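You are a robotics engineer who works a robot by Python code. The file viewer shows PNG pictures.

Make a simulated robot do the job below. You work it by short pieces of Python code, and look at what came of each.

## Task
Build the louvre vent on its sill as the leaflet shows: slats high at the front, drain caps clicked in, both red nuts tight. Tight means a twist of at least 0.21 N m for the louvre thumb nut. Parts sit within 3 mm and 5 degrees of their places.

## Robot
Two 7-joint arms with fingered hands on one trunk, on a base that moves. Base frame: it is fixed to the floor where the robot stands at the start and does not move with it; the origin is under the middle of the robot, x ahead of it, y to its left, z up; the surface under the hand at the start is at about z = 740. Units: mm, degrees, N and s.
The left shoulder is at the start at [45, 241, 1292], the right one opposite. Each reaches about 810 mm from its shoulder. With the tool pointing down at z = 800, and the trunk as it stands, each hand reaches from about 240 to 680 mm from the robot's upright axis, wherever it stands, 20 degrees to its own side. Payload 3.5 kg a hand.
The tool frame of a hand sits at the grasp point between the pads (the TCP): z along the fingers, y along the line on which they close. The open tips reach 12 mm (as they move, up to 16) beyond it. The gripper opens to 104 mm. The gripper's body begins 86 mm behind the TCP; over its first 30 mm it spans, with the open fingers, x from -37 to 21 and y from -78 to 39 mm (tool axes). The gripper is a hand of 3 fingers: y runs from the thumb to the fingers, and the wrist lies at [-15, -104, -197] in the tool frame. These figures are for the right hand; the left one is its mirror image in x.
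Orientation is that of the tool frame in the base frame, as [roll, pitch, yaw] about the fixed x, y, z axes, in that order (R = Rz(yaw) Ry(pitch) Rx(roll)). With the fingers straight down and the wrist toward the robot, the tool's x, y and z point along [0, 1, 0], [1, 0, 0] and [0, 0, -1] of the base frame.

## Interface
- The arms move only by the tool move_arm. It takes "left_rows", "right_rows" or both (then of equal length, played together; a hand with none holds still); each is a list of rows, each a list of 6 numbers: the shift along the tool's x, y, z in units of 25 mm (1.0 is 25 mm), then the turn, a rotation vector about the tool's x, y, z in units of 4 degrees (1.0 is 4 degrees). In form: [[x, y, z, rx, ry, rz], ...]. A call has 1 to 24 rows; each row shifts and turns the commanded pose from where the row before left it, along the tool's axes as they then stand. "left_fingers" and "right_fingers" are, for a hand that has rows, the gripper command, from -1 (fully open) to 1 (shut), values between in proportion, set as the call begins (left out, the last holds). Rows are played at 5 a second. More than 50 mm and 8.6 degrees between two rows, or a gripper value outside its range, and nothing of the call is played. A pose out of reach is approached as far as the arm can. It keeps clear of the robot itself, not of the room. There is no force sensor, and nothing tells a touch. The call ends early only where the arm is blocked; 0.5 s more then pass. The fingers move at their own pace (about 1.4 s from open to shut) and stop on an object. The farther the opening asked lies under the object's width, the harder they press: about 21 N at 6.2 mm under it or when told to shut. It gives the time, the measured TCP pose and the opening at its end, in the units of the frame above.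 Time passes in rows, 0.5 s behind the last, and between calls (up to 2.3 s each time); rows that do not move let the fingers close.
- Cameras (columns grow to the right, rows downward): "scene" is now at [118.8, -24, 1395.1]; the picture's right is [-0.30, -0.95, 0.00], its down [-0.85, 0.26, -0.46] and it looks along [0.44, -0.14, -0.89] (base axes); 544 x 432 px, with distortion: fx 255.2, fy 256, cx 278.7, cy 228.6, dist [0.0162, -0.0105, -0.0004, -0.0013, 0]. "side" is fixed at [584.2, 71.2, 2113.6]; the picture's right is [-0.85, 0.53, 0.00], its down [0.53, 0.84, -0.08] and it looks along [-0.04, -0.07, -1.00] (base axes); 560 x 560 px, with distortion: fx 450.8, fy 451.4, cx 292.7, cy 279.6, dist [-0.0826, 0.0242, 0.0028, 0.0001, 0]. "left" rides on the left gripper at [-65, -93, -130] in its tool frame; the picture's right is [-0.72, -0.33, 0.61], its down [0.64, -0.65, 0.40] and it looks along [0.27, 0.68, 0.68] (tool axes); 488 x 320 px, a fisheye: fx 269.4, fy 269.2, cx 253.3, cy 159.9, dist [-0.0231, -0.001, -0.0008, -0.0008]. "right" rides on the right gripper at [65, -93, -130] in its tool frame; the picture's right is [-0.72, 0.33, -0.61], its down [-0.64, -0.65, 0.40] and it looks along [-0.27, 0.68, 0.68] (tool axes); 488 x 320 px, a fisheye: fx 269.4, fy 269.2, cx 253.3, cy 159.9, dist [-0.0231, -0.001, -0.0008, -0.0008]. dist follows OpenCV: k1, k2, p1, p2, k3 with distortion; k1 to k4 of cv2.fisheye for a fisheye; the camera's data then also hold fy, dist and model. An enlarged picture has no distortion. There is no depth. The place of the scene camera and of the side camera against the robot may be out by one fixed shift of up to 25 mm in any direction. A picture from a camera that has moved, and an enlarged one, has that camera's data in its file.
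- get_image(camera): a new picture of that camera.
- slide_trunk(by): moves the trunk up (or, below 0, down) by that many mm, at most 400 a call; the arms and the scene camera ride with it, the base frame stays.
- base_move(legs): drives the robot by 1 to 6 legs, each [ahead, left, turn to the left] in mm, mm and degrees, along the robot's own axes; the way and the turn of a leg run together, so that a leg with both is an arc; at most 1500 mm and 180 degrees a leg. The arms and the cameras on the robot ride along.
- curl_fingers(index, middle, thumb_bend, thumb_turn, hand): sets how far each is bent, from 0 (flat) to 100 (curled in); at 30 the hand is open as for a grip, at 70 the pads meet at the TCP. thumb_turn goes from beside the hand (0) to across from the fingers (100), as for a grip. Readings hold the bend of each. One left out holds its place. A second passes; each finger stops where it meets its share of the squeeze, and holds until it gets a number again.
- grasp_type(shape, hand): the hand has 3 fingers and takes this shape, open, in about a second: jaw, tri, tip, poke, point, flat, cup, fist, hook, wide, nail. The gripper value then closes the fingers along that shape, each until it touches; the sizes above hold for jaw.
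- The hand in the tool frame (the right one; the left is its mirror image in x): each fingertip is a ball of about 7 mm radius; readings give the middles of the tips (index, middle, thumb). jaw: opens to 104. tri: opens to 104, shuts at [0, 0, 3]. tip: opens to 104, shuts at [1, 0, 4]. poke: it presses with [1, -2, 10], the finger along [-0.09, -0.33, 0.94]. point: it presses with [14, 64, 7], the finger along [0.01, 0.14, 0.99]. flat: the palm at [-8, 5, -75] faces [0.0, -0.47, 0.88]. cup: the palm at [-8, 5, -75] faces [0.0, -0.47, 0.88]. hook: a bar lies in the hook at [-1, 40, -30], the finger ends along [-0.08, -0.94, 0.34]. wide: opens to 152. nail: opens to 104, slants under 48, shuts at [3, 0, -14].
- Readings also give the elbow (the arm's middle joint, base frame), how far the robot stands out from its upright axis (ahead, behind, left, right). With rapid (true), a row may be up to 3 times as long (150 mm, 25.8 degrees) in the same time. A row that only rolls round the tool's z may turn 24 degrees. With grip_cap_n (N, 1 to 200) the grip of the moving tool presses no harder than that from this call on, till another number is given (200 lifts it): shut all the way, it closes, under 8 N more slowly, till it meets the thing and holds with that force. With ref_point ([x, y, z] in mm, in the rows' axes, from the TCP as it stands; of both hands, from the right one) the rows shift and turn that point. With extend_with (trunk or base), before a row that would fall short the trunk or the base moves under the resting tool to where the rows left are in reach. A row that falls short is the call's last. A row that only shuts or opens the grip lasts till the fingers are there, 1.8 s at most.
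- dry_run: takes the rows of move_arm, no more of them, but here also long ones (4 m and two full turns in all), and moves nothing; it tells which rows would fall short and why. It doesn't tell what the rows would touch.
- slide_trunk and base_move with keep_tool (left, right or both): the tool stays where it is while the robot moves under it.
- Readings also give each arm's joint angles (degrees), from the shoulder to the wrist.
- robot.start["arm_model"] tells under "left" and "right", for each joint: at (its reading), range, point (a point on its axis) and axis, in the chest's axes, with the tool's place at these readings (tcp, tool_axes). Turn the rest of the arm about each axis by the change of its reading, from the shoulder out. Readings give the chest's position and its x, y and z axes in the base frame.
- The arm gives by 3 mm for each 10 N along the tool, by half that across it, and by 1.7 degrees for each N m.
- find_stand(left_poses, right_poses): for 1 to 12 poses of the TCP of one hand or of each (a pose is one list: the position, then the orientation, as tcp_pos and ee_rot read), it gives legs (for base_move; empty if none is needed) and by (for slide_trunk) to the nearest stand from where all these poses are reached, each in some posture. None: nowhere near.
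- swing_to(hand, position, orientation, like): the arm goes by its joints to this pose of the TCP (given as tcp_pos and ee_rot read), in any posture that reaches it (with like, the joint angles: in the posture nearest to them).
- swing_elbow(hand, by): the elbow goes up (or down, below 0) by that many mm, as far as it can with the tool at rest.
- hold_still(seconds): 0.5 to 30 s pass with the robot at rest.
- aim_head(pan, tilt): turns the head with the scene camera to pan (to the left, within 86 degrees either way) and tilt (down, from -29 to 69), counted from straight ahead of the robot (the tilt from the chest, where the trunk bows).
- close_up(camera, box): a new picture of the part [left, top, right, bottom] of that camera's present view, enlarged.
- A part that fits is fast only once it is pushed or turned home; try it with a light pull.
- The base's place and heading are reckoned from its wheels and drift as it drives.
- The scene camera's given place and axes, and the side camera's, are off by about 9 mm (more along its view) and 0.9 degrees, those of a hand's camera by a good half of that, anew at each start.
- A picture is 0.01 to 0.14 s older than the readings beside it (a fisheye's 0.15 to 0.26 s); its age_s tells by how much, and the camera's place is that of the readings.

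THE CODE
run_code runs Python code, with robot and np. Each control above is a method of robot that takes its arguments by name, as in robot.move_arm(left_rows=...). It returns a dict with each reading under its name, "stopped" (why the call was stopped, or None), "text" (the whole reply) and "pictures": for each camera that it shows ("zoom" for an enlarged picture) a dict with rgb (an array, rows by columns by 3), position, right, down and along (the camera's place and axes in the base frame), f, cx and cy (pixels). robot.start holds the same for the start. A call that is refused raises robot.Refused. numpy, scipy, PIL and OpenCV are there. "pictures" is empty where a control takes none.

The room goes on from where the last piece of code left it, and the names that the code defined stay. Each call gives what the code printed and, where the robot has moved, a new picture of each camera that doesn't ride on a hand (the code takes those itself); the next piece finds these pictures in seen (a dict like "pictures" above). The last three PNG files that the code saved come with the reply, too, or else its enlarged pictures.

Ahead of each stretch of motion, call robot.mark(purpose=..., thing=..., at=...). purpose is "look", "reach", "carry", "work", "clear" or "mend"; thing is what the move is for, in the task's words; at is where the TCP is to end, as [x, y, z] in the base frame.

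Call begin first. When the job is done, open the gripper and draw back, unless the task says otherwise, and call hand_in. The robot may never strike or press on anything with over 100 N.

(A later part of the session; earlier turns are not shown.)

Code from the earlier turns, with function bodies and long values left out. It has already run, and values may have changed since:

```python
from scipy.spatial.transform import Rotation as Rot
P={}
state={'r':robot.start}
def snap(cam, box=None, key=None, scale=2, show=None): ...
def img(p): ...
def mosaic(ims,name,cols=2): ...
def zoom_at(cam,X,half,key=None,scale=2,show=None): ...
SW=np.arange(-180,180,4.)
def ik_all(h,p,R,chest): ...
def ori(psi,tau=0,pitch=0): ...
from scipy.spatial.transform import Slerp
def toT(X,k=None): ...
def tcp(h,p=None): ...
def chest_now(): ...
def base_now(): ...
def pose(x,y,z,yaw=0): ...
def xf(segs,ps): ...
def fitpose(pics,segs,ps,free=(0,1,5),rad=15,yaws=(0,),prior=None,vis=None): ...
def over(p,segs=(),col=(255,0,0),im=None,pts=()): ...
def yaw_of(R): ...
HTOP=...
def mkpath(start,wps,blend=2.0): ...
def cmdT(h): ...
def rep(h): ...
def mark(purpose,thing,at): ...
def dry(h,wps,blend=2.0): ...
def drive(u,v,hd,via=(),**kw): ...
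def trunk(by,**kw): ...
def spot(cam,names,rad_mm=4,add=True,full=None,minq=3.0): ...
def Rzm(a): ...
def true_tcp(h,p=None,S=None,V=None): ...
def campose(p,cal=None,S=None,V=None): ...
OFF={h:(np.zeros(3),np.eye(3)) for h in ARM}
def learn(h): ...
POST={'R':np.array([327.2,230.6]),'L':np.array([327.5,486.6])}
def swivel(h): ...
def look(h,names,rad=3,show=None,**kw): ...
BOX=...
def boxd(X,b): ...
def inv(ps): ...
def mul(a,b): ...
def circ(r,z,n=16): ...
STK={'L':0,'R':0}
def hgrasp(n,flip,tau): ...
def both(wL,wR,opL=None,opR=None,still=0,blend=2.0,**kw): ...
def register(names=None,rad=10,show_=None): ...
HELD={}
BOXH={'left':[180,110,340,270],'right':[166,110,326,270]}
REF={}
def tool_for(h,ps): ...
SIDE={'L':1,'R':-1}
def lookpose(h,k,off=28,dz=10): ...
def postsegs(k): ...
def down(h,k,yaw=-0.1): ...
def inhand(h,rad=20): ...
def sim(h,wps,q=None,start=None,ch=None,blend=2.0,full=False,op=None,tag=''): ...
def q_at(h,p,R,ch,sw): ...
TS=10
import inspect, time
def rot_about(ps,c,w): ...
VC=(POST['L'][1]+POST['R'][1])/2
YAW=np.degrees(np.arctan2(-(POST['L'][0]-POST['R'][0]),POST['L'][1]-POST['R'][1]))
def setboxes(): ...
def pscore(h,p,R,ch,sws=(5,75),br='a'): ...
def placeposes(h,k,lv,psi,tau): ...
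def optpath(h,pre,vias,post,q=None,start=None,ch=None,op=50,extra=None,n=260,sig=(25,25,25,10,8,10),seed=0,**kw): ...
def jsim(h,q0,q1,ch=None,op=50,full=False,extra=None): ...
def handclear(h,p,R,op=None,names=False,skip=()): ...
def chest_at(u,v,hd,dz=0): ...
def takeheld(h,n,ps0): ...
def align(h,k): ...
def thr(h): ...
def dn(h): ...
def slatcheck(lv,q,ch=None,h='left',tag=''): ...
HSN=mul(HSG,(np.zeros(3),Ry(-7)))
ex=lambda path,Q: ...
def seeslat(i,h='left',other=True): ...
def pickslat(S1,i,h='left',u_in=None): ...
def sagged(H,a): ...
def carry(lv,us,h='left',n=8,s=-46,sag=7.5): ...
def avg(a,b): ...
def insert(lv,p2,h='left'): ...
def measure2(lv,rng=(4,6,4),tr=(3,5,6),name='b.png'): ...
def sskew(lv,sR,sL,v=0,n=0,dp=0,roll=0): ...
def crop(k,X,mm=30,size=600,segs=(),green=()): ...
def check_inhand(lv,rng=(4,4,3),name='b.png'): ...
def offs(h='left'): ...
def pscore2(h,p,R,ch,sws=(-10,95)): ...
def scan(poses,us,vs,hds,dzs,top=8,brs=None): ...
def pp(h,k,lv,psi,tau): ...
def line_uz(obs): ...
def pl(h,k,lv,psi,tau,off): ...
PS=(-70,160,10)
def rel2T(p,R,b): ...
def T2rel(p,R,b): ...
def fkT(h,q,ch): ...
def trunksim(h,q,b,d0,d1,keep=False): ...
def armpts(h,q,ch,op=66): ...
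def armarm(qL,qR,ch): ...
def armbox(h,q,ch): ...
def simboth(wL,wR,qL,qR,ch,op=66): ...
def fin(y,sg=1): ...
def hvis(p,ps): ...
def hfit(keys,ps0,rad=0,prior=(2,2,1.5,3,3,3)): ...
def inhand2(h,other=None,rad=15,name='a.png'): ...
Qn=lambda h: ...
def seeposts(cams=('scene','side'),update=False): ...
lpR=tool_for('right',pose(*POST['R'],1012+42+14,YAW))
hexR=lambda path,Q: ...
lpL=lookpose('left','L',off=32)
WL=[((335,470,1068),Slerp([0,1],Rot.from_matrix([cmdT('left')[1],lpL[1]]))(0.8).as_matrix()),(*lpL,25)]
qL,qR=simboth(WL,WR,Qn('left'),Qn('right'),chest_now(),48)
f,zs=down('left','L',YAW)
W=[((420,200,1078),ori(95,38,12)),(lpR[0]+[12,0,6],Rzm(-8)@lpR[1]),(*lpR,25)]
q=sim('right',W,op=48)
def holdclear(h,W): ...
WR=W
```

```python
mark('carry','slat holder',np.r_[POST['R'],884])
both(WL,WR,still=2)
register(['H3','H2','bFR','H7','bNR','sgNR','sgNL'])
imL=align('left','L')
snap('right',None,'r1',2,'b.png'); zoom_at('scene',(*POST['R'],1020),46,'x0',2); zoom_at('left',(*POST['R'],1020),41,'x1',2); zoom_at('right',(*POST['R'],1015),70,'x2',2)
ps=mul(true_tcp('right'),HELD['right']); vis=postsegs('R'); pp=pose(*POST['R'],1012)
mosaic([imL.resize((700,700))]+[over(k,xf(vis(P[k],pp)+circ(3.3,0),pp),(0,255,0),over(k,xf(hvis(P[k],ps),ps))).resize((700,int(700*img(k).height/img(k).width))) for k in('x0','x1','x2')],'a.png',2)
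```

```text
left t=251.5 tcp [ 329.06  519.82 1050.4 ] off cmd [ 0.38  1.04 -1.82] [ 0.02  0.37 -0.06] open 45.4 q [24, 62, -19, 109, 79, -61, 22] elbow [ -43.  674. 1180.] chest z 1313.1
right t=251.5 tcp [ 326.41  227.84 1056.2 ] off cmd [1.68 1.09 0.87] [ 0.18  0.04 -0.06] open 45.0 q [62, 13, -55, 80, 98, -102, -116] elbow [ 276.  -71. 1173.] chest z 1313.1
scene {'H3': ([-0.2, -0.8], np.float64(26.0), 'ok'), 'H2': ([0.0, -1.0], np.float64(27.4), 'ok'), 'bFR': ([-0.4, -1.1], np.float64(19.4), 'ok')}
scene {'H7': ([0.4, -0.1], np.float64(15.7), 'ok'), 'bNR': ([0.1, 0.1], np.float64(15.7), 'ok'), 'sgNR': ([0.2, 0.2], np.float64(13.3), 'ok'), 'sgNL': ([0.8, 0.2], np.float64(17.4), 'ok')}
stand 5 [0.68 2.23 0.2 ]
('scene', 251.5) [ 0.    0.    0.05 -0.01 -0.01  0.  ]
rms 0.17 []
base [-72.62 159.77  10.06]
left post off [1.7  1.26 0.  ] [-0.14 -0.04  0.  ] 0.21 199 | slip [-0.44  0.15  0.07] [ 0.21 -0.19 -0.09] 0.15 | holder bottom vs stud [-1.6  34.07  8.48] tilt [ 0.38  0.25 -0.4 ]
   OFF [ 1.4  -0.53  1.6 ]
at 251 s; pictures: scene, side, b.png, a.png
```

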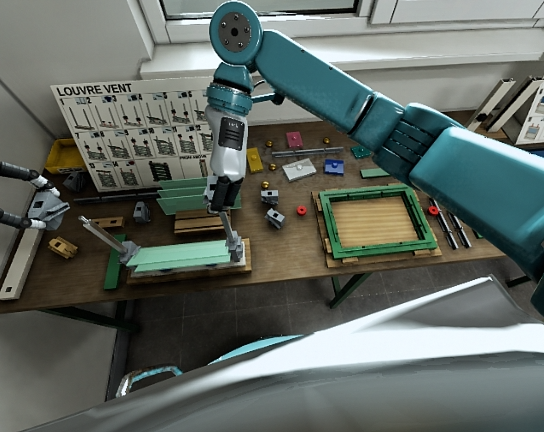

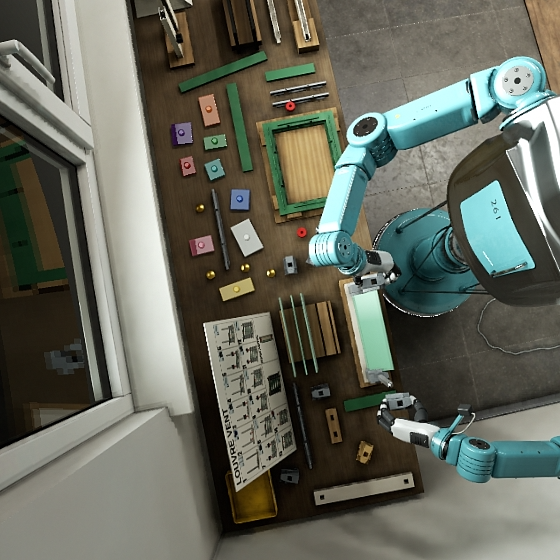

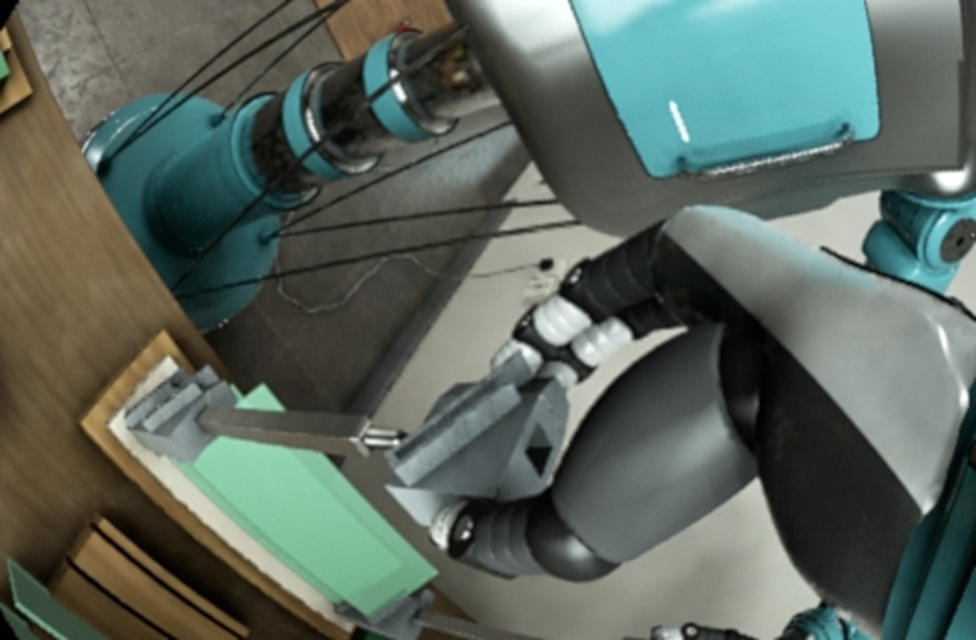

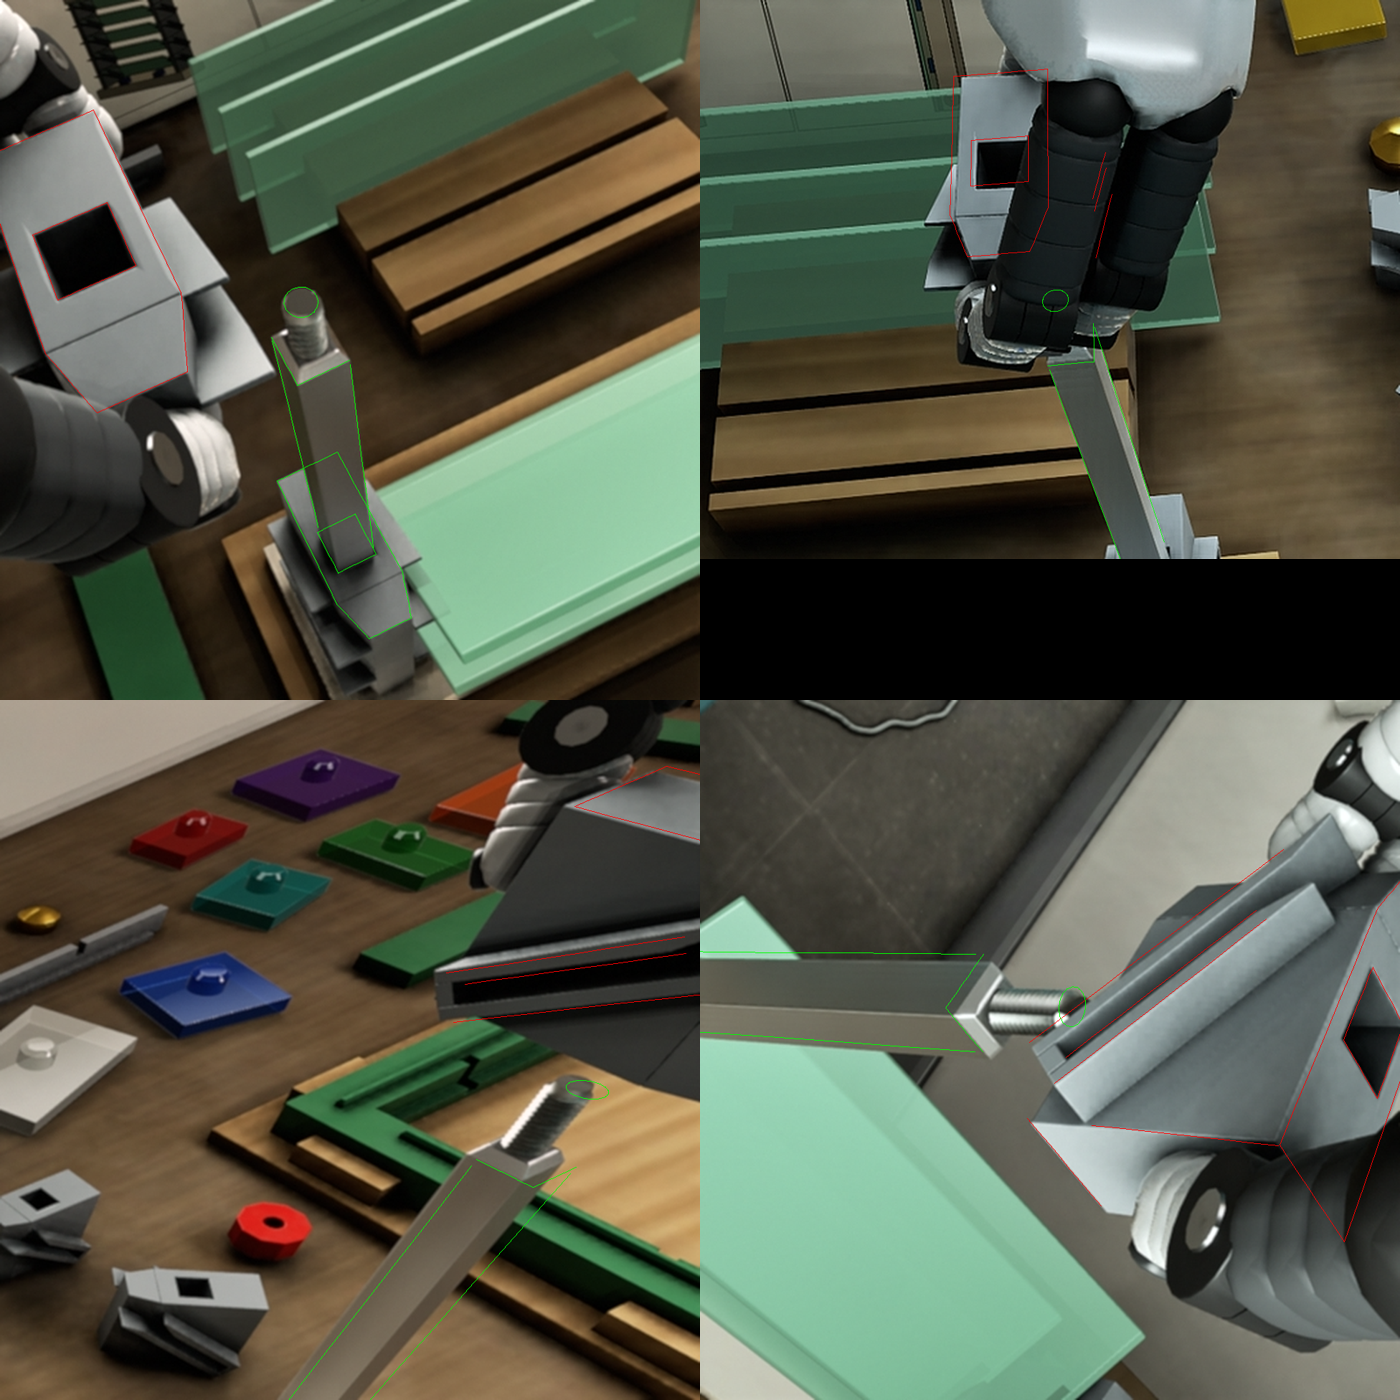

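```python
exec(inspect.getsource(postsegs).replace('-21)','-19)').replace('-23]','-21]'))
def shiftfit(k,segsf,ps,rad=10):
    p=P[k]; c,_=campose(p); d=ps[0]-c; d/=np.linalg.norm(d); q,e,n=fitpose([p],None,ps,free=(0,1,2),rad=rad,prior=(3,3,3),vis=segsf); s=q[0]-ps[0]; return s-d*(s@d),d,e,n,q
def relfit(h,k,keys,hs,post=None,holder=hvis):
    pp=pose(*POST[k],1012); vis=postsegs(k); V=post or (lambda p_,ps:[(a,np.r_[b[:2],max(b[2],-70)]) for a,b in vis(p_,ps)]+circ(3.3,0)); A=[np.eye(3)/3]; b=[np.zeros(3)]; ims=[]
    for kk in keys:
        s1,d,e1,n1,q1=shiftfit(kk,V,pp); s2,d,e2,n2,q2=shiftfit(kk,holder,hs); r=s2-s1; print(' ',kk,P[kk]['cam'],'post',s1,'holder',s2,'rel',r,round(e1,2),n1,round(e2,2),n2)
        M=np.eye(3)-np.outer(d,d); A.append(M/0.4); b.append(M@r/0.4)
        ims.append(crop(kk,(pp[0]+hs[0])/2-[0,0,15],55,600,segs=xf(holder(P[kk],q2),q2),green=xf(V(P[kk],q1),q1)))
    x=np.linalg.lstsq(np.vstack(A),np.concatenate(b),rcond=None)[0]; print('  holder correction',x,'res',(np.vstack(A)@x-np.concatenate(b))[3:].round(1)); mosaic(ims,'b.png',len(ims)); return hs[0]+x,hs[1]
ps=inhand2('right')
hq=relfit('right','R',['x0','x1','x2'],ps); print('bottom vs stud',hq[0]+hq[1]@[0,0,-42]-np.r_[POST['R'],1012],Rot.from_matrix(hq[1]).as_rotvec(degrees=True))
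imL=align('left','L')
```

```text
['rightG2'] shift [-0.16  0.1  -0.41] turn [ 2.82  0.09 -0.91] 0.09 257
  x0 scene post [-0.13  0.   -0.09] holder [-0.22 -1.29 -0.45] rel [-0.09 -1.29 -0.36] 0.12 36 0.11 71
  x1 left post [ 2.21  1.1  -0.6 ] holder [ 1.78  0.69 -0.24] rel [-0.43 -0.41  0.36] 0.1 62 0.1 134
  x2 right post [0.91 0.71 0.01] holder [0.02 0.04 0.03] rel [-0.89 -0.68  0.02] 0.09 61 0.12 233
  holder correction [-0.38 -1.22  0.16] res [ 0.1  0.4  0.2 -0.4 -0.3  0.3  0.3 -0.1 -0.5]
bottom vs stud [ 0.3   2.85 14.6 ] [ 2.98  0.17 -1.3 ]
left post off [0.79 1.56 0.  ] [-0.24 -0.37  0.  ] 0.15 198 | slip [-0.04  0.01  0.05] [0.12 0.   0.02] 0.15 | holder bottom vs stud [-0.68 33.86  8.59] tilt [ 0.6   0.59 -0.37]
   OFF [ 0.27 -0.17  1.55]
at 251 s; pictures: a.png, b.png
```

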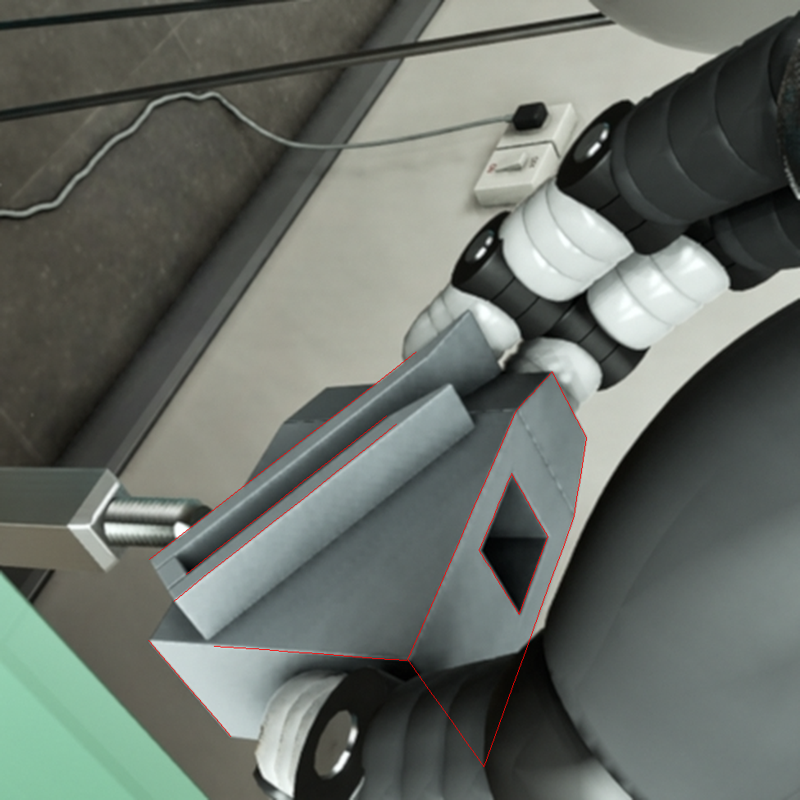

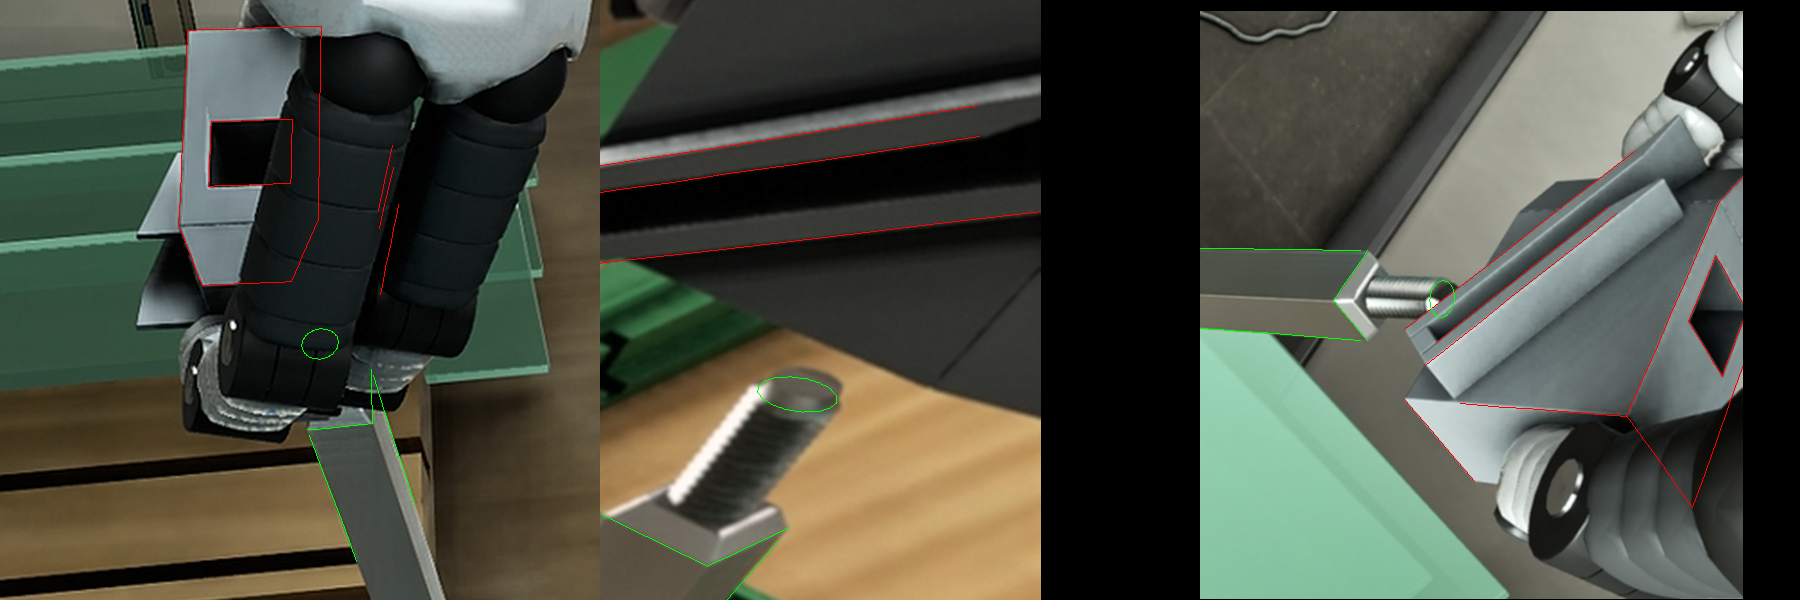

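```python
HH={'right':mul(inv(cmdT('right')),hq)}
t0=true_tcp('left'); cl=cmdT('left'); tt=(cl[0]-OFF['left'][0],t0[1]); HH['left']=mul(inv(cl),mul(tt,HELD['left']))
def hp_(h,k,z,sp_,d=(0,0,0)): return (*mul(pose(POST[k][0]+d[0],POST[k][1]+d[1],z+42+d[2],YAW),inv(HH[h])),sp_)
def thread(h,k): return [hp_(h,k,1020,20 if np.linalg.norm(cmdT(h)[0]-hp_(h,k,1020,1)[0])>20 else 6),hp_(h,k,1002,9),hp_(h,k,979,5)]
def slip2(h,k,key):
    p=snap(h,BOXH[h],key,2); t0=true_tcp(h,p); ps0=mul(mul(t0,HELD[h]),inv(REF[h])); ps=hfit([key],ps0,12,prior=(1.5,1.5,1.5,2,2,2)); d=tcp(h)[0]-cmdT(h)[0]; print(h,'top',ps[0],'off cmd',d); return ps,np.linalg.norm(ps[0]-ps0[0])<2.5 and d[2]<3.5
both(thread('left','L'),thread('right','R'),blend=1.5,still=1)
hL,okL=slip2('left','L','cL'); hR,okR=slip2('right','R','cR'); print(okL,okR)
mosaic([over('cL',xf(hvis(P['cL'],hL),hL)).resize((700,700)),over('cR',xf(hvis(P['cR'],hR),hR)).resize((700,700))],'a.png',2)
```

```text
left t=253.8 tcp [ 328.68  486.54 1010.1 ] off cmd [-0.7   0.14 -0.55] [-0.12  0.05 -0.32] open 45.5 q [21, 57, -23, 110, 71, -56, 25] elbow [ -40.  659. 1155.] chest z 1313.1
right t=253.8 tcp [ 324.81  225.1  1008.3 ] off cmd [ 0.43 -1.4   0.32] [ 0.06  0.1  -0.12] open 45.0 q [62, 13, -62, 75, 97, -99, -121] elbow [ 281.  -63. 1169.] chest z 1313.1
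['cL'] shift [0.12 0.11 0.53] turn [ 0.11  0.22 -0.72] 0.09 147
left top [ 326.55  487.28 1022.42] off cmd [-0.7   0.14 -0.55]
['cR'] shift [-0.06 -0.11 -0.03] turn [ 0.85  0.08 -0.04] 0.1 256
right top [ 326.89  230.93 1020.89] off cmd [ 0.43 -1.4   0.32]
True True
at 254 s; pictures: scene, side, a.png
```

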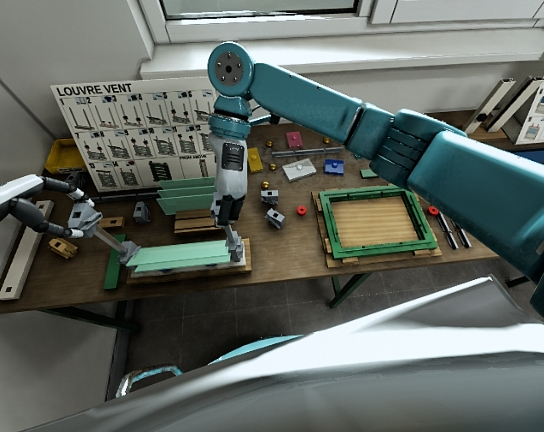

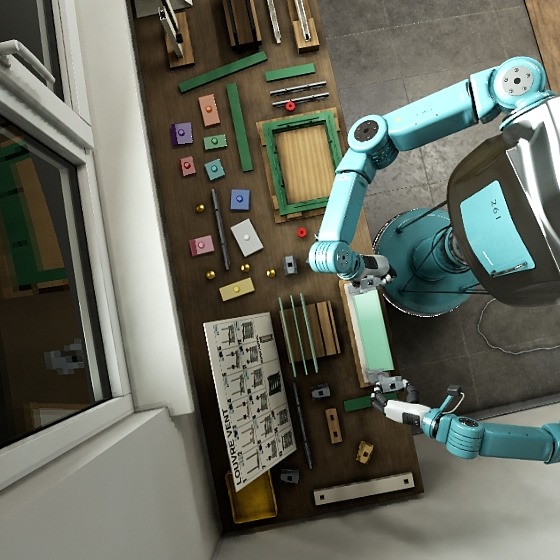

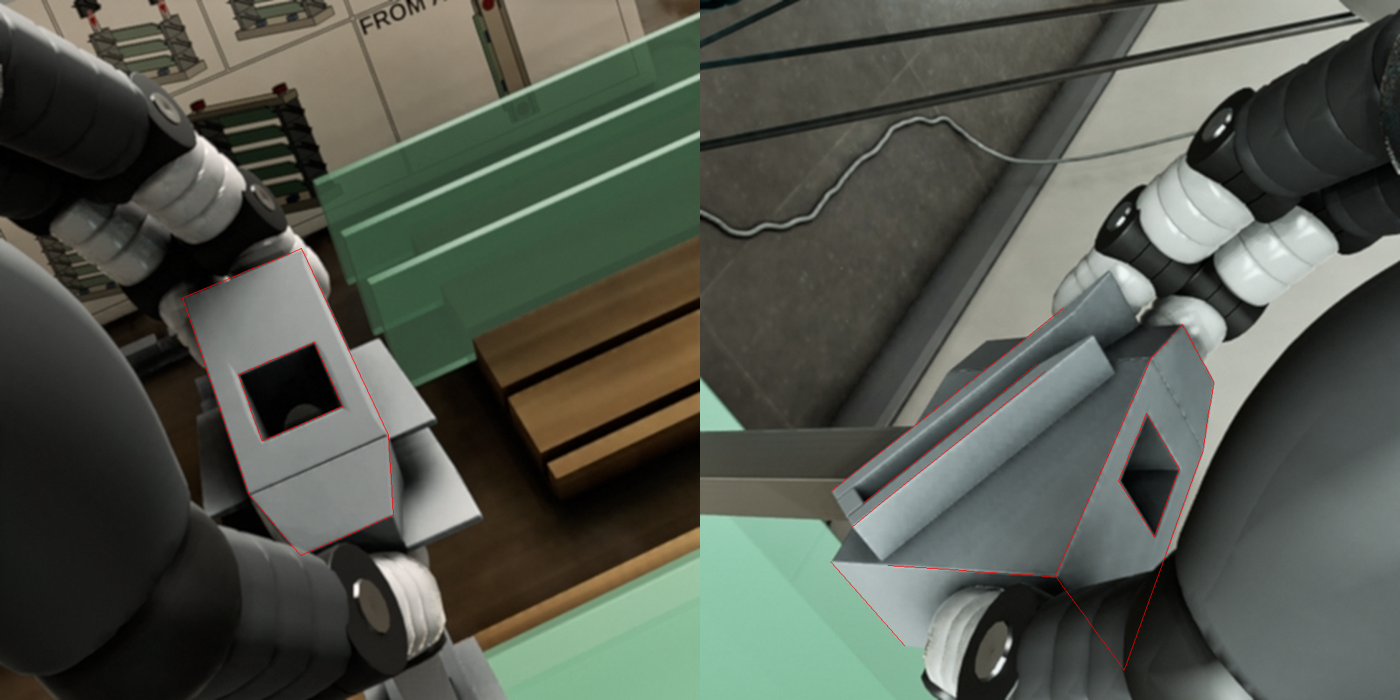

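```python
zs=769.4+42*2
for a in (0,4,6,8):
    p,R,_=hp_('right','R',zs,1); piv=p+R@[-1.5,0,3.7]; q=rot_about((p,R),piv,[a,0,0]); print(a,np.degrees(np.arcsin(abs(q[1][1,2]))).round(1),handclear('right',*q,46,True))
def rolled(w,a,piv=(-1.5,0,3.7)): q=rot_about(w[:2],w[0]+w[1]@np.array(piv),[a,0,0]); return (*q,w[2])
WR=[rolled(hp_('right','R',940,14),5),rolled(hp_('right','R',zs+16,26),6),rolled(hp_('right','R',zs-0.5,8),6)]
WL=[hp_('left','L',940,14),hp_('left','L',zs+16,26),hp_('left','L',zs-1.5,8)]
simboth(WL,WR,Qn('left'),Qn('right'),chest_now(),46)
both(WL,WR,blend=1.5,still=1)
hL,okL=slip2('left','L','cL'); hR,okR=slip2('right','R','cR')
mosaic([over('cL',xf(hvis(P['cL'],hL),hL)).resize((700,700)),over('cR',xf(hvis(P['cR'],hR),hR)).resize((700,700))],'a.png',2)
```

```text
0 22.2 {'postR': 3, 'louvre': 9, 'stackR': 15}
4 26.2 {'postR': 9, 'louvre': 9, 'stackR': 14}
6 28.2 {'postR': 12, 'louvre': 9, 'stackR': 14}
8 30.2 {'postR': 13, 'louvre': 9, 'stackR': 14}
 left 10 rows; margin 34 (j4) min|q6| 43 err 0.0 {'postL': 11, 'louvre': 9, 'stackL': 13} q [15, 48, -29, 94, 68, -43, 10] elbow [ -43.  625. 1108.]
 right 10 rows; margin 16 (j6) min|q6| 88 err 0.0 {'postR': 12, 'louvre': 9, 'stackR': 13} q [52, 10, -65, 59, 91, -88, -142] elbow [ 248.  -56. 1123.]
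  arm-arm [231, 230, 230, 230, 230] end 230 {}
left t=256.2 tcp [329.51 487.17 883.1 ] off cmd [ 0.13  0.78 -0.45] [-0.12  0.05 -0.32] open 45.5 q [15, 48, -28, 93, 69, -43, 10] elbow [ -44.  624. 1104.] chest z 1313.2
right t=256.2 tcp [325.41 226.92 883.2 ] off cmd [1.03 0.7  1.63] [0.16 0.19 0.21] open 44.6 q [52, 10, -63, 59, 91, -89, -143] elbow [ 245.  -54. 1121.] chest z 1313.2
['cL'] shift [ 0.12 -0.58  1.36] turn [ 6.77 -0.09  0.12] 0.16 99
left top [326.91 486.81 896.85] off cmd [ 0.13  0.78 -0.45]
['cR'] shift [0.81 0.35 0.99] turn [-3.48  1.23 -2.47] 0.15 212
right top [327.9  230.56 896.82] off cmd [1.03 0.7  1.63]
at 256 s; pictures: scene, side, a.png
```

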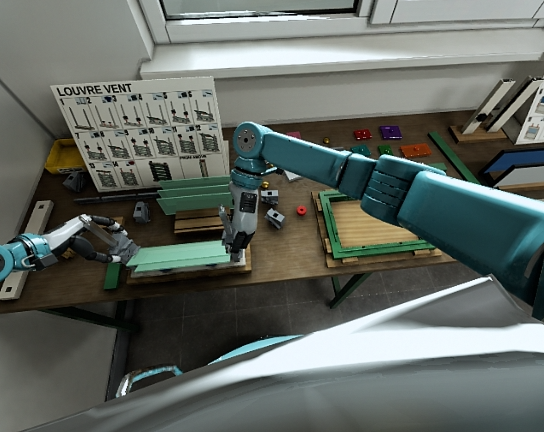

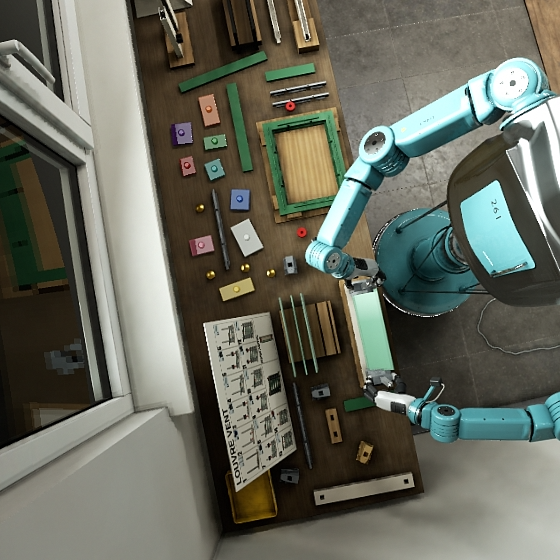

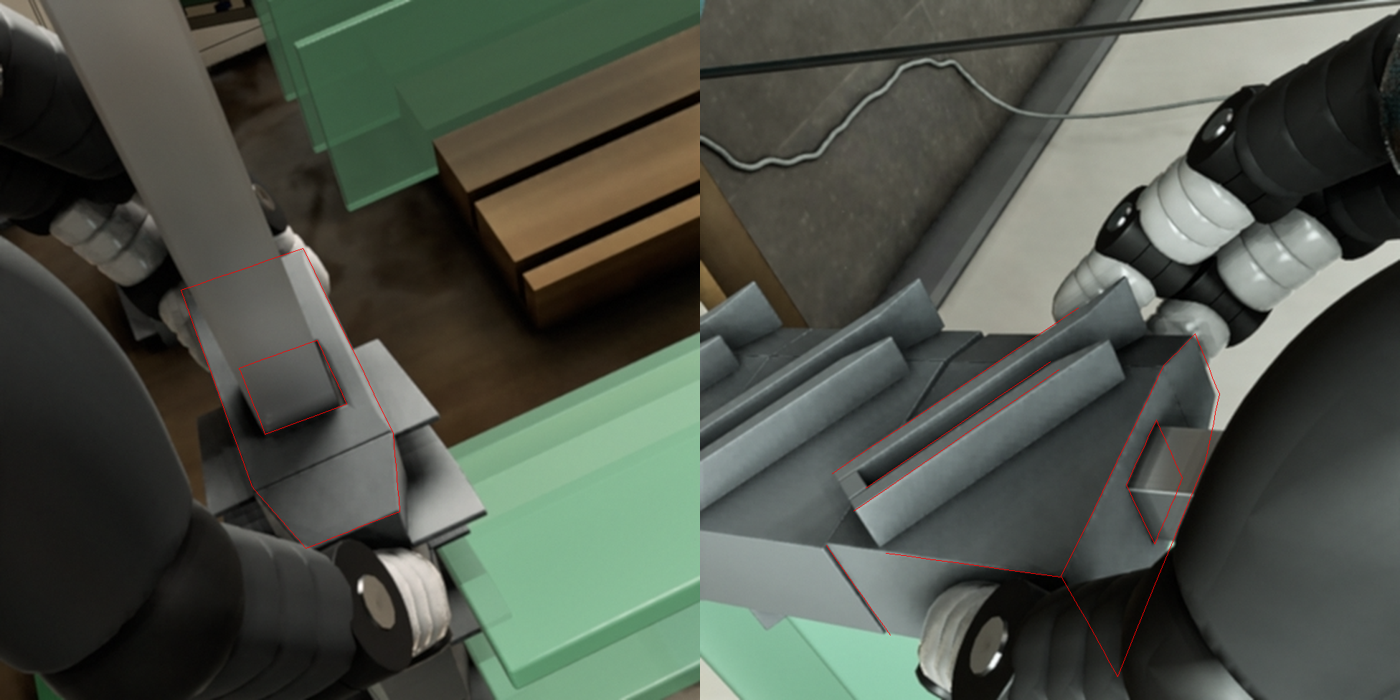

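```python
STK.update(L=3,R=3); setboxes(); BOX['slats']=((524,211,739),(562,446,821))
cL,RcL=cmdT('left'); cR,RcR=cmdT('right')
qL0=sim('left',[(cL+[0,55,25],RcL,25)],op=66); qR0=sim('right',[(cR+[0,-55,20],RcR,25)],op=66)
HSG=sagged(HSN,7.5)
for sw in (40,50,60,70,80):
    q=q_at('left',(490,329,850),ori(0,TS),chest_now(),sw); slatcheck(3,q,tag=f'sw{sw}')
s=ik_all('left',np.array((490,329,850.)),ori(0,TS),chest_now()); print([(sw,s['el'][np.argmin(abs(SW-sw))].round()) for sw in (40,50,60,70)])
for n in ('H2','H3'):
  for tau in (28,0):
    p,R=hgrasp(n,1,tau); state['skip']=[n]; print(n,tau,[round(pscore('right',p,R,chest_at(*base_now(),dz))) for dz in (20,-30,-80,-130)],handclear('right',p,R,66,True))
state['skip']=[]
```

```text
left 5 rows; margin 51 (j4) min|q6| 43 err 0.0 {'postL': 17, 'louvre': 14, 'stackL': 3} q [17, 52, -25, 90, 80, -46, 1] elbow [ -46.  643. 1130.]
 right 5 rows; margin 23 (j6) min|q6| 90 err 0.0 {'postR': 18, 'louvre': 14, 'stackR': 4} q [50, 20, -61, 72, 93, -92, -140] elbow [ 243. -112. 1122.]
sw40 left 16 rows; margin 20 (j4) min|q6| 9 err 0.0 {'slats': 15} q [-20, 2, -4, 91, -28, 38, 28] elbow [-166.  392. 1024.]
sw50 left 16 rows; margin 19 (j2) min|q6| 10 err 0.0 {'slats': 15} q [-20, -4, 2, 91, -40, 41, 36] elbow [-162.  365. 1024.]
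sw60 left 16 rows; margin 15 (j2) min|q6| 14 err 0.1 {'slats': 15, 'torso': 21} q [-20, -8, 6, 91, -47, 44, 40] elbow [-157.  349. 1026.]
sw70 left 16 rows; margin 20 (j4) min|q6| 31 err 0.0 {'slats': 15} q [-1, 36, -54, 91, -123, -50, 149] elbow [-102.  556. 1053.]
sw80 left 16 rows; margin 20 (j4) min|q6| 33 err 0.0 {'slats': 15} q [10, 40, -71, 91, -109, -59, 143] elbow [ -65.  580. 1067.]
[(40, array([ 122.,  460., 1088.])), (50, array([ 128.,  472., 1097.])), (60, array([ 138.,  488., 1113.])), (70, array([ 146.,  496., 1125.]))]
H2 28 [48, 52, 39, 28] {'H3': 18}
H2 0 [43, 50, 47, 36] {'H3': 17}
H3 28 [34, 42, 49, 50] {}
H3 0 [-50, -50, 40, 54] {'slats': 27}
at 256 s; pictures: none, as the robot has not moved
```

```python
state['skip']=['slats']
def mild(path,lim=35): return max(np.degrees(np.arccos(-R[2,2])) for p,R in path)-lim
ex=lambda path,Q: min(22-max(0,1128-Q[-1][2][2])/2,22-max(0,mild(path,38)))
WL,q=optpath('left',[],[(400,560,965,-5,32,-8),(490,400,950,15,12,-20)],[((490,329,850),ori(0,TS))],q=qL0,op=30,extra=ex,n=260,capc=26); slatcheck(3,q)
state['skip']=[]
p2_,R2_=hgrasp('H2',1,28)
WR,qR=optpath('right',[],[(370,120,920,115,28,0)],[(p2_+[-10,-10,75],R2_)],q=qR0,op=66,n=120,extra=lambda path,Q:22-max(0,mild(path,38)))
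simboth(WL,WR,qL0,qR0,chest_now(),40)
```

```text
left score 9.6 {'m': 22, 'q6': 41, 'post': 45, 'torso': 217, 'wall': 179, 'hand': 25, 'err': 0, 'rows': 22, 'jump': 16, 'extra': 21} vias [[392, 558, 974, -22, 38, -13], [477, 383, 986, 58, -10, -29]] q [53, 15, -70, 59, 36, -41, 44] 216
 left 16 rows; margin 20 (j4) min|q6| 31 err 0.0 {'slats': 15} q [0, 36, -54, 91, -122, -50, 148] elbow [-101.  557. 1053.]
right score 5.0 {'m': 25, 'q6': 43, 'post': 117, 'torso': 100, 'wall': 913, 'hand': 25, 'err': 0, 'rows': 18, 'jump': 12, 'extra': 22} vias [[360, 148, 882, 162, 35, -6]] q [8, 8, -25, 98, -5, -55, -21] 119
 left 22 rows; margin 22 (j6) min|q6| 41 err 0.0 {'stackL': 26, 'slats': 15} q [53, 15, -70, 59, 36, -41, 44] elbow [ 146.  496. 1125.]
 right 18 rows; margin 25 (j6) min|q6| 43 err 0.0 {'stackR': 22} q [8, 8, -25, 98, -5, -55, -21] elbow [  63.  -90. 1014.]
  arm-arm [344, 359, 357, 330, 283, 241, 207, 183, 168, 144, 121] end 119 {}
at 256 s; pictures: none, as the robot has not moved
```

```python
state['skip']=['slats']
WL=[((405,565,955),ori(-5,28,-8)),((488,410,945),ori(5,12,-14)),((490,329,850),ori(0,TS))]
WR=[((365,140,890),ori(150,32,0)),(p2_+[-10,-10,75],R2_)]
qL,qR=simboth(WL,WR,qL0,qR0,chest_now(),40); sim('left',WL,q=qL0,op=40,full=True); state['skip']=[]
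```

```text
left 11 rows; margin 35 (j2) min|q6| 45 err 0.0 {'stackL': 29} q [46, 12, -55, 59, 30, -45, 34] elbow [ 132.  479. 1104.]
 right 18 rows; margin 24 (j6) min|q6| 43 err 0.0 {'stackR': 22} q [9, 10, -27, 98, -5, -55, -18] elbow [  71. -100. 1016.]
  arm-arm [344, 365, 314, 245, 164, 113, 119, 118, 118] end 119 {}
[339. 544. 914.] [ 20.  52. -26.  87.  80. -49.   0.] [ -34.  642. 1130.] {'stackL': 29}
[365. 553. 931.] [ 29.  48. -28.  79.  81. -56.  -2.] [   2.  636. 1134.] {}
[398. 554. 948.] [ 40.  43. -31.  70.  80. -63.  -3.] [  46.  623. 1143.] {}
[423. 530. 953.] [ 46.  39. -35.  68.  73. -65.   3.] [  75.  608. 1147.] {}
[444. 492. 950.] [ 49.  34. -40.  69.  64. -65.  13.] [  97.  589. 1146.] {}
[465. 454. 948.] [ 53.  28. -45.  67.  56. -67.  21.] [ 124.  564. 1148.] {}
[481. 417. 939.] [ 55.  22. -48.  64.  49. -66.  26.] [ 144.  535. 1149.] {}
[488. 386. 916.] [ 53.  18. -51.  63.  43. -62.  30.] [ 147.  515. 1138.] {}
[489. 357. 883.] [ 50.  16. -53.  62.  37. -54.  32.] [ 139.  500. 1119.] {}
[490. 336. 859.] [ 47.  13. -55.  60.  32. -47.  34.] [ 134.  485. 1107.] {}
[490. 329. 850.] [ 46.  12. -55.  59.  30. -45.  34.] [ 132.  479. 1104.] {}
 left 11 rows; margin 35 (j2) min|q6| 45 err 0.0 {'stackL': 29} q [46, 12, -55, 59, 30, -45, 34] elbow [ 132.  479. 1104.]
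at 256 s; pictures: none, as the robot has not moved
```

```python
mark('clear','slat holder',cL+[0,55,25])
both([],[],opL=66,opR=66,quiet=True)
both([(cL+[0,58,25],RcL,25)],[(cR+[0,-58,20],RcR,25)],blend=1.0,still=1)
register(['H3','bFR','H7','bNR','sgNR','sgNL'])
def mouths(lv,cams=('side','scene'),name='a.png'):
    out={}; ims=[]
    for k in POST:
        for cam in cams:
            key='m'+cam+k; p=zoom_at(cam,(*POST[k],769.4+42*lv),46 if cam=='scene' else 47,key,2)
            ps,e,c=fitpose([key],HTOP[:6],pose(*POST[k],769.4+42*lv,YAW),rad=5,yaws=(-3,0,3)); out[k,cam]=ps
            print(k,cam,'off',ps[0][:2]-POST[k],'yaw',round(yaw_of(ps[1]),1),'taper end v',round((ps[0]+ps[1]@[-15,-SIDE[k]*11,0])[1]-VC,1),round(e,2),c); ims.append(crop(key,ps[0],40,450,segs=xf(HTOP[:6],ps)))
    mosaic(ims,name,4); return out
print(np.round(HTOP[:6],1).tolist()); MO=mouths(3)
```

```text
left t=258.9 tcp [328.73 545.36 908.7 ] off cmd [-0.65  0.97  0.15] [-0.12  0.05 -0.32] open 65.7 q [17, 53, -24, 89, 81, -47, 0] elbow [ -47.  644. 1129.] chest z 1312.8
right t=258.9 tcp [325.68 168.11 902.4 ] off cmd [ 1.3  -0.11  0.83] [0.17 0.01 0.01] open 65.4 q [51, 21, -62, 73, 94, -91, -140] elbow [ 246. -114. 1124.] chest z 1312.8
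scene {'H3': ([-9.3, -1.1], np.float64(0.3), 'BAD'), 'bFR': ([-0.4, 0.1], np.float64(20.1), 'ok'), 'H7': ([-0.2, -0.0], np.float64(16.3), 'ok')}
scene {'bNR': ([0.3, -0.1], np.float64(15.5), 'ok'), 'sgNR': ([-0.2, -0.1], np.float64(14.0), 'ok'), 'sgNL': ([0.3, -0.1], np.float64(16.4), 'ok')}
stand 5 [0.73 1.94 0.22]
('scene', 258.9) [ 0.    0.    0.05 -0.   -0.01  0.  ]
rms 0.17 []
base [-72.48 159.52  10.08]
[[[25.8, 10.9, 0.0], [25.8, -10.9, 0.0]], [[25.8, -10.9, 0.0], [-14.0, -10.9, 0.0]], [[-14.0, -10.9, 0.0], [-25.8, -6.9, 0.0]], [[-25.8, -6.9, 0.0], [-25.8, 6.9, 0.0]], [[-25.8, 6.9, 0.0], [-14.0, 10.9, 0.0]], [[-14.0, 10.9, 0.0], [25.8, 10.9, 0.0]]]
R side off [0.04 0.41] yaw -3.9 taper end v -115.5 0.16 57
R scene off [0.17 0.13] yaw -3.9 taper end v -115.8 0.15 46
L side off [-0.72  0.31] yaw -0.2 taper end v 117.3 0.22 49
L scene off [-0.66  0.17] yaw -0.7 taper end v 117.3 0.21 56
at 259 s; pictures: scene, side, a.png
```

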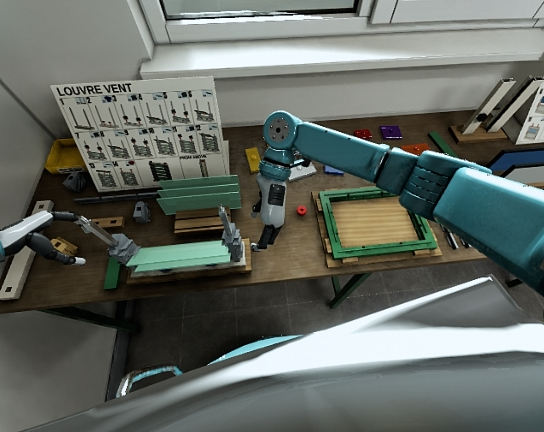

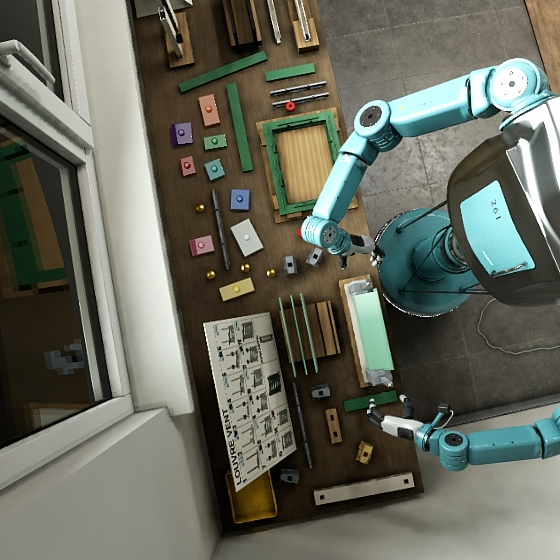

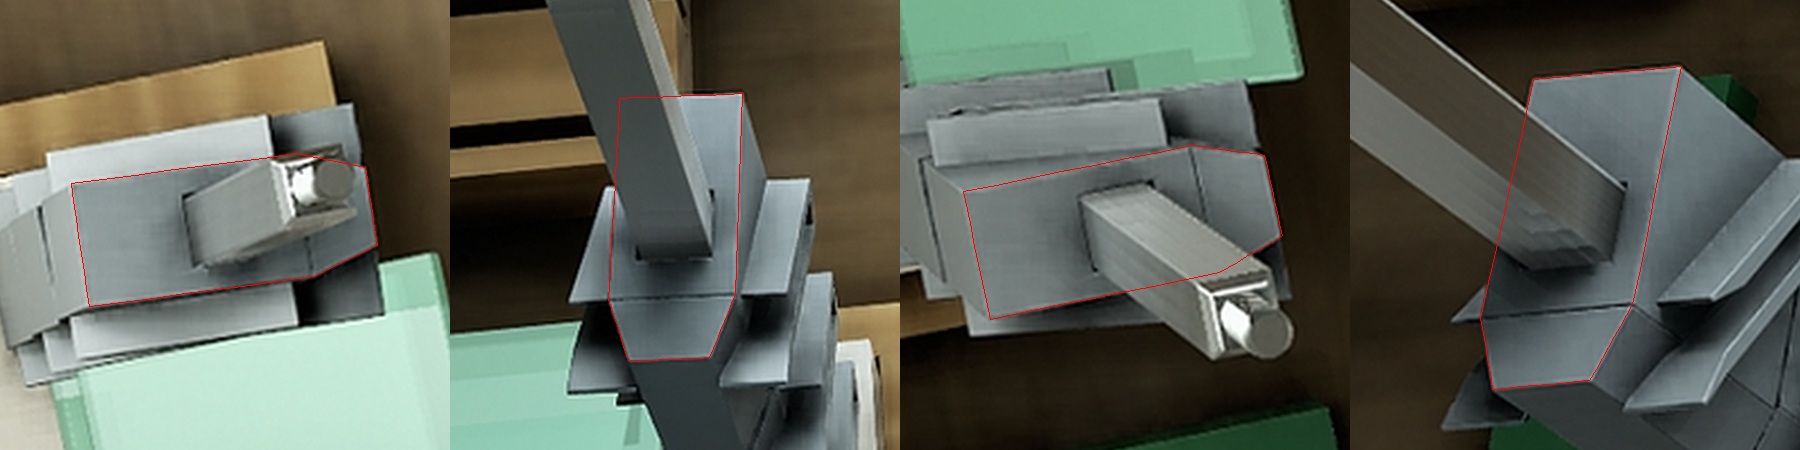

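```python
mark('reach','slat',(492,329.7,809))
both(WL,WR,opL=16,still=0); print(swivel('left'))
dz=1130-toT(state['r']['left_elbow'])[2]
r=robot.swing_elbow(hand='left',by=float(dz)); state['r']=r; rep('left'); print(swivel('left'))
q=slatcheck(3,Qn('left'))
look('left',['bFR','H2','H3','H7']); learn('left')
S3=seeslat(4,other=False); S1=seeslat(3,other=False); snap('right',None,'r1',2,'b.png')
```

```text
left t=262.8 tcp [490.06 329.34 849.9 ] off cmd [ 0.06  0.34 -0.1 ] [-0.1   0.1   0.06] open 14.4 q [46, 12, -55, 59, 30, -45, 35] elbow [ 131.  479. 1102.] chest z 1312.9
right t=262.8 tcp [420.04 102.08 845.1 ] off cmd [-0.16  1.18 -0.1 ] [ 0.06  0.08 -0.17] open 65.5 q [10, 12, -29, 98, -5, -56, -15] elbow [  79. -105. 1018.] chest z 1312.9
52.0
left t=263.8 tcp [490.5  329.29 849.7 ] off cmd [ 0.5   0.29 -0.3 ] [-0.1   0.1   0.06] open 14.4 q [54, 16, -74, 59, 37, -40, 46] elbow [ 152.  501. 1131.] chest z 1312.8
72.0
 left 16 rows; margin 20 (j4) min|q6| 36 err 0.0 {'slats': 15} q [3, 38, -60, 91, -118, -53, 146] elbow [ -90.  566. 1057.]
left {'H3': ([-0.4, 0.9], np.float64(20.0), 'ok'), 'H7': ([-0.8, -1.2], np.float64(7.9), 'ok')}
left true-cmd [-0.4   0.27 -0.29] [-0.08  0.07  0.01]
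search [ 0.14 -0.37  0.56  0.05 -0.65 -0.01] 570
slat [526.37 328.25 781.93] [ 0.38 -0.63  0.17] 0.09 135 top [525.95 328.   819.93]
search [-1.2  -1.54  0.47  0.1   4.63  0.09] 789
slat [494.24 327.85 782.34] [0.39 3.91 0.09] 0.09 170 top [496.83 327.59 820.25]
at 264 s; pictures: scene, side, a.png, b.png
```

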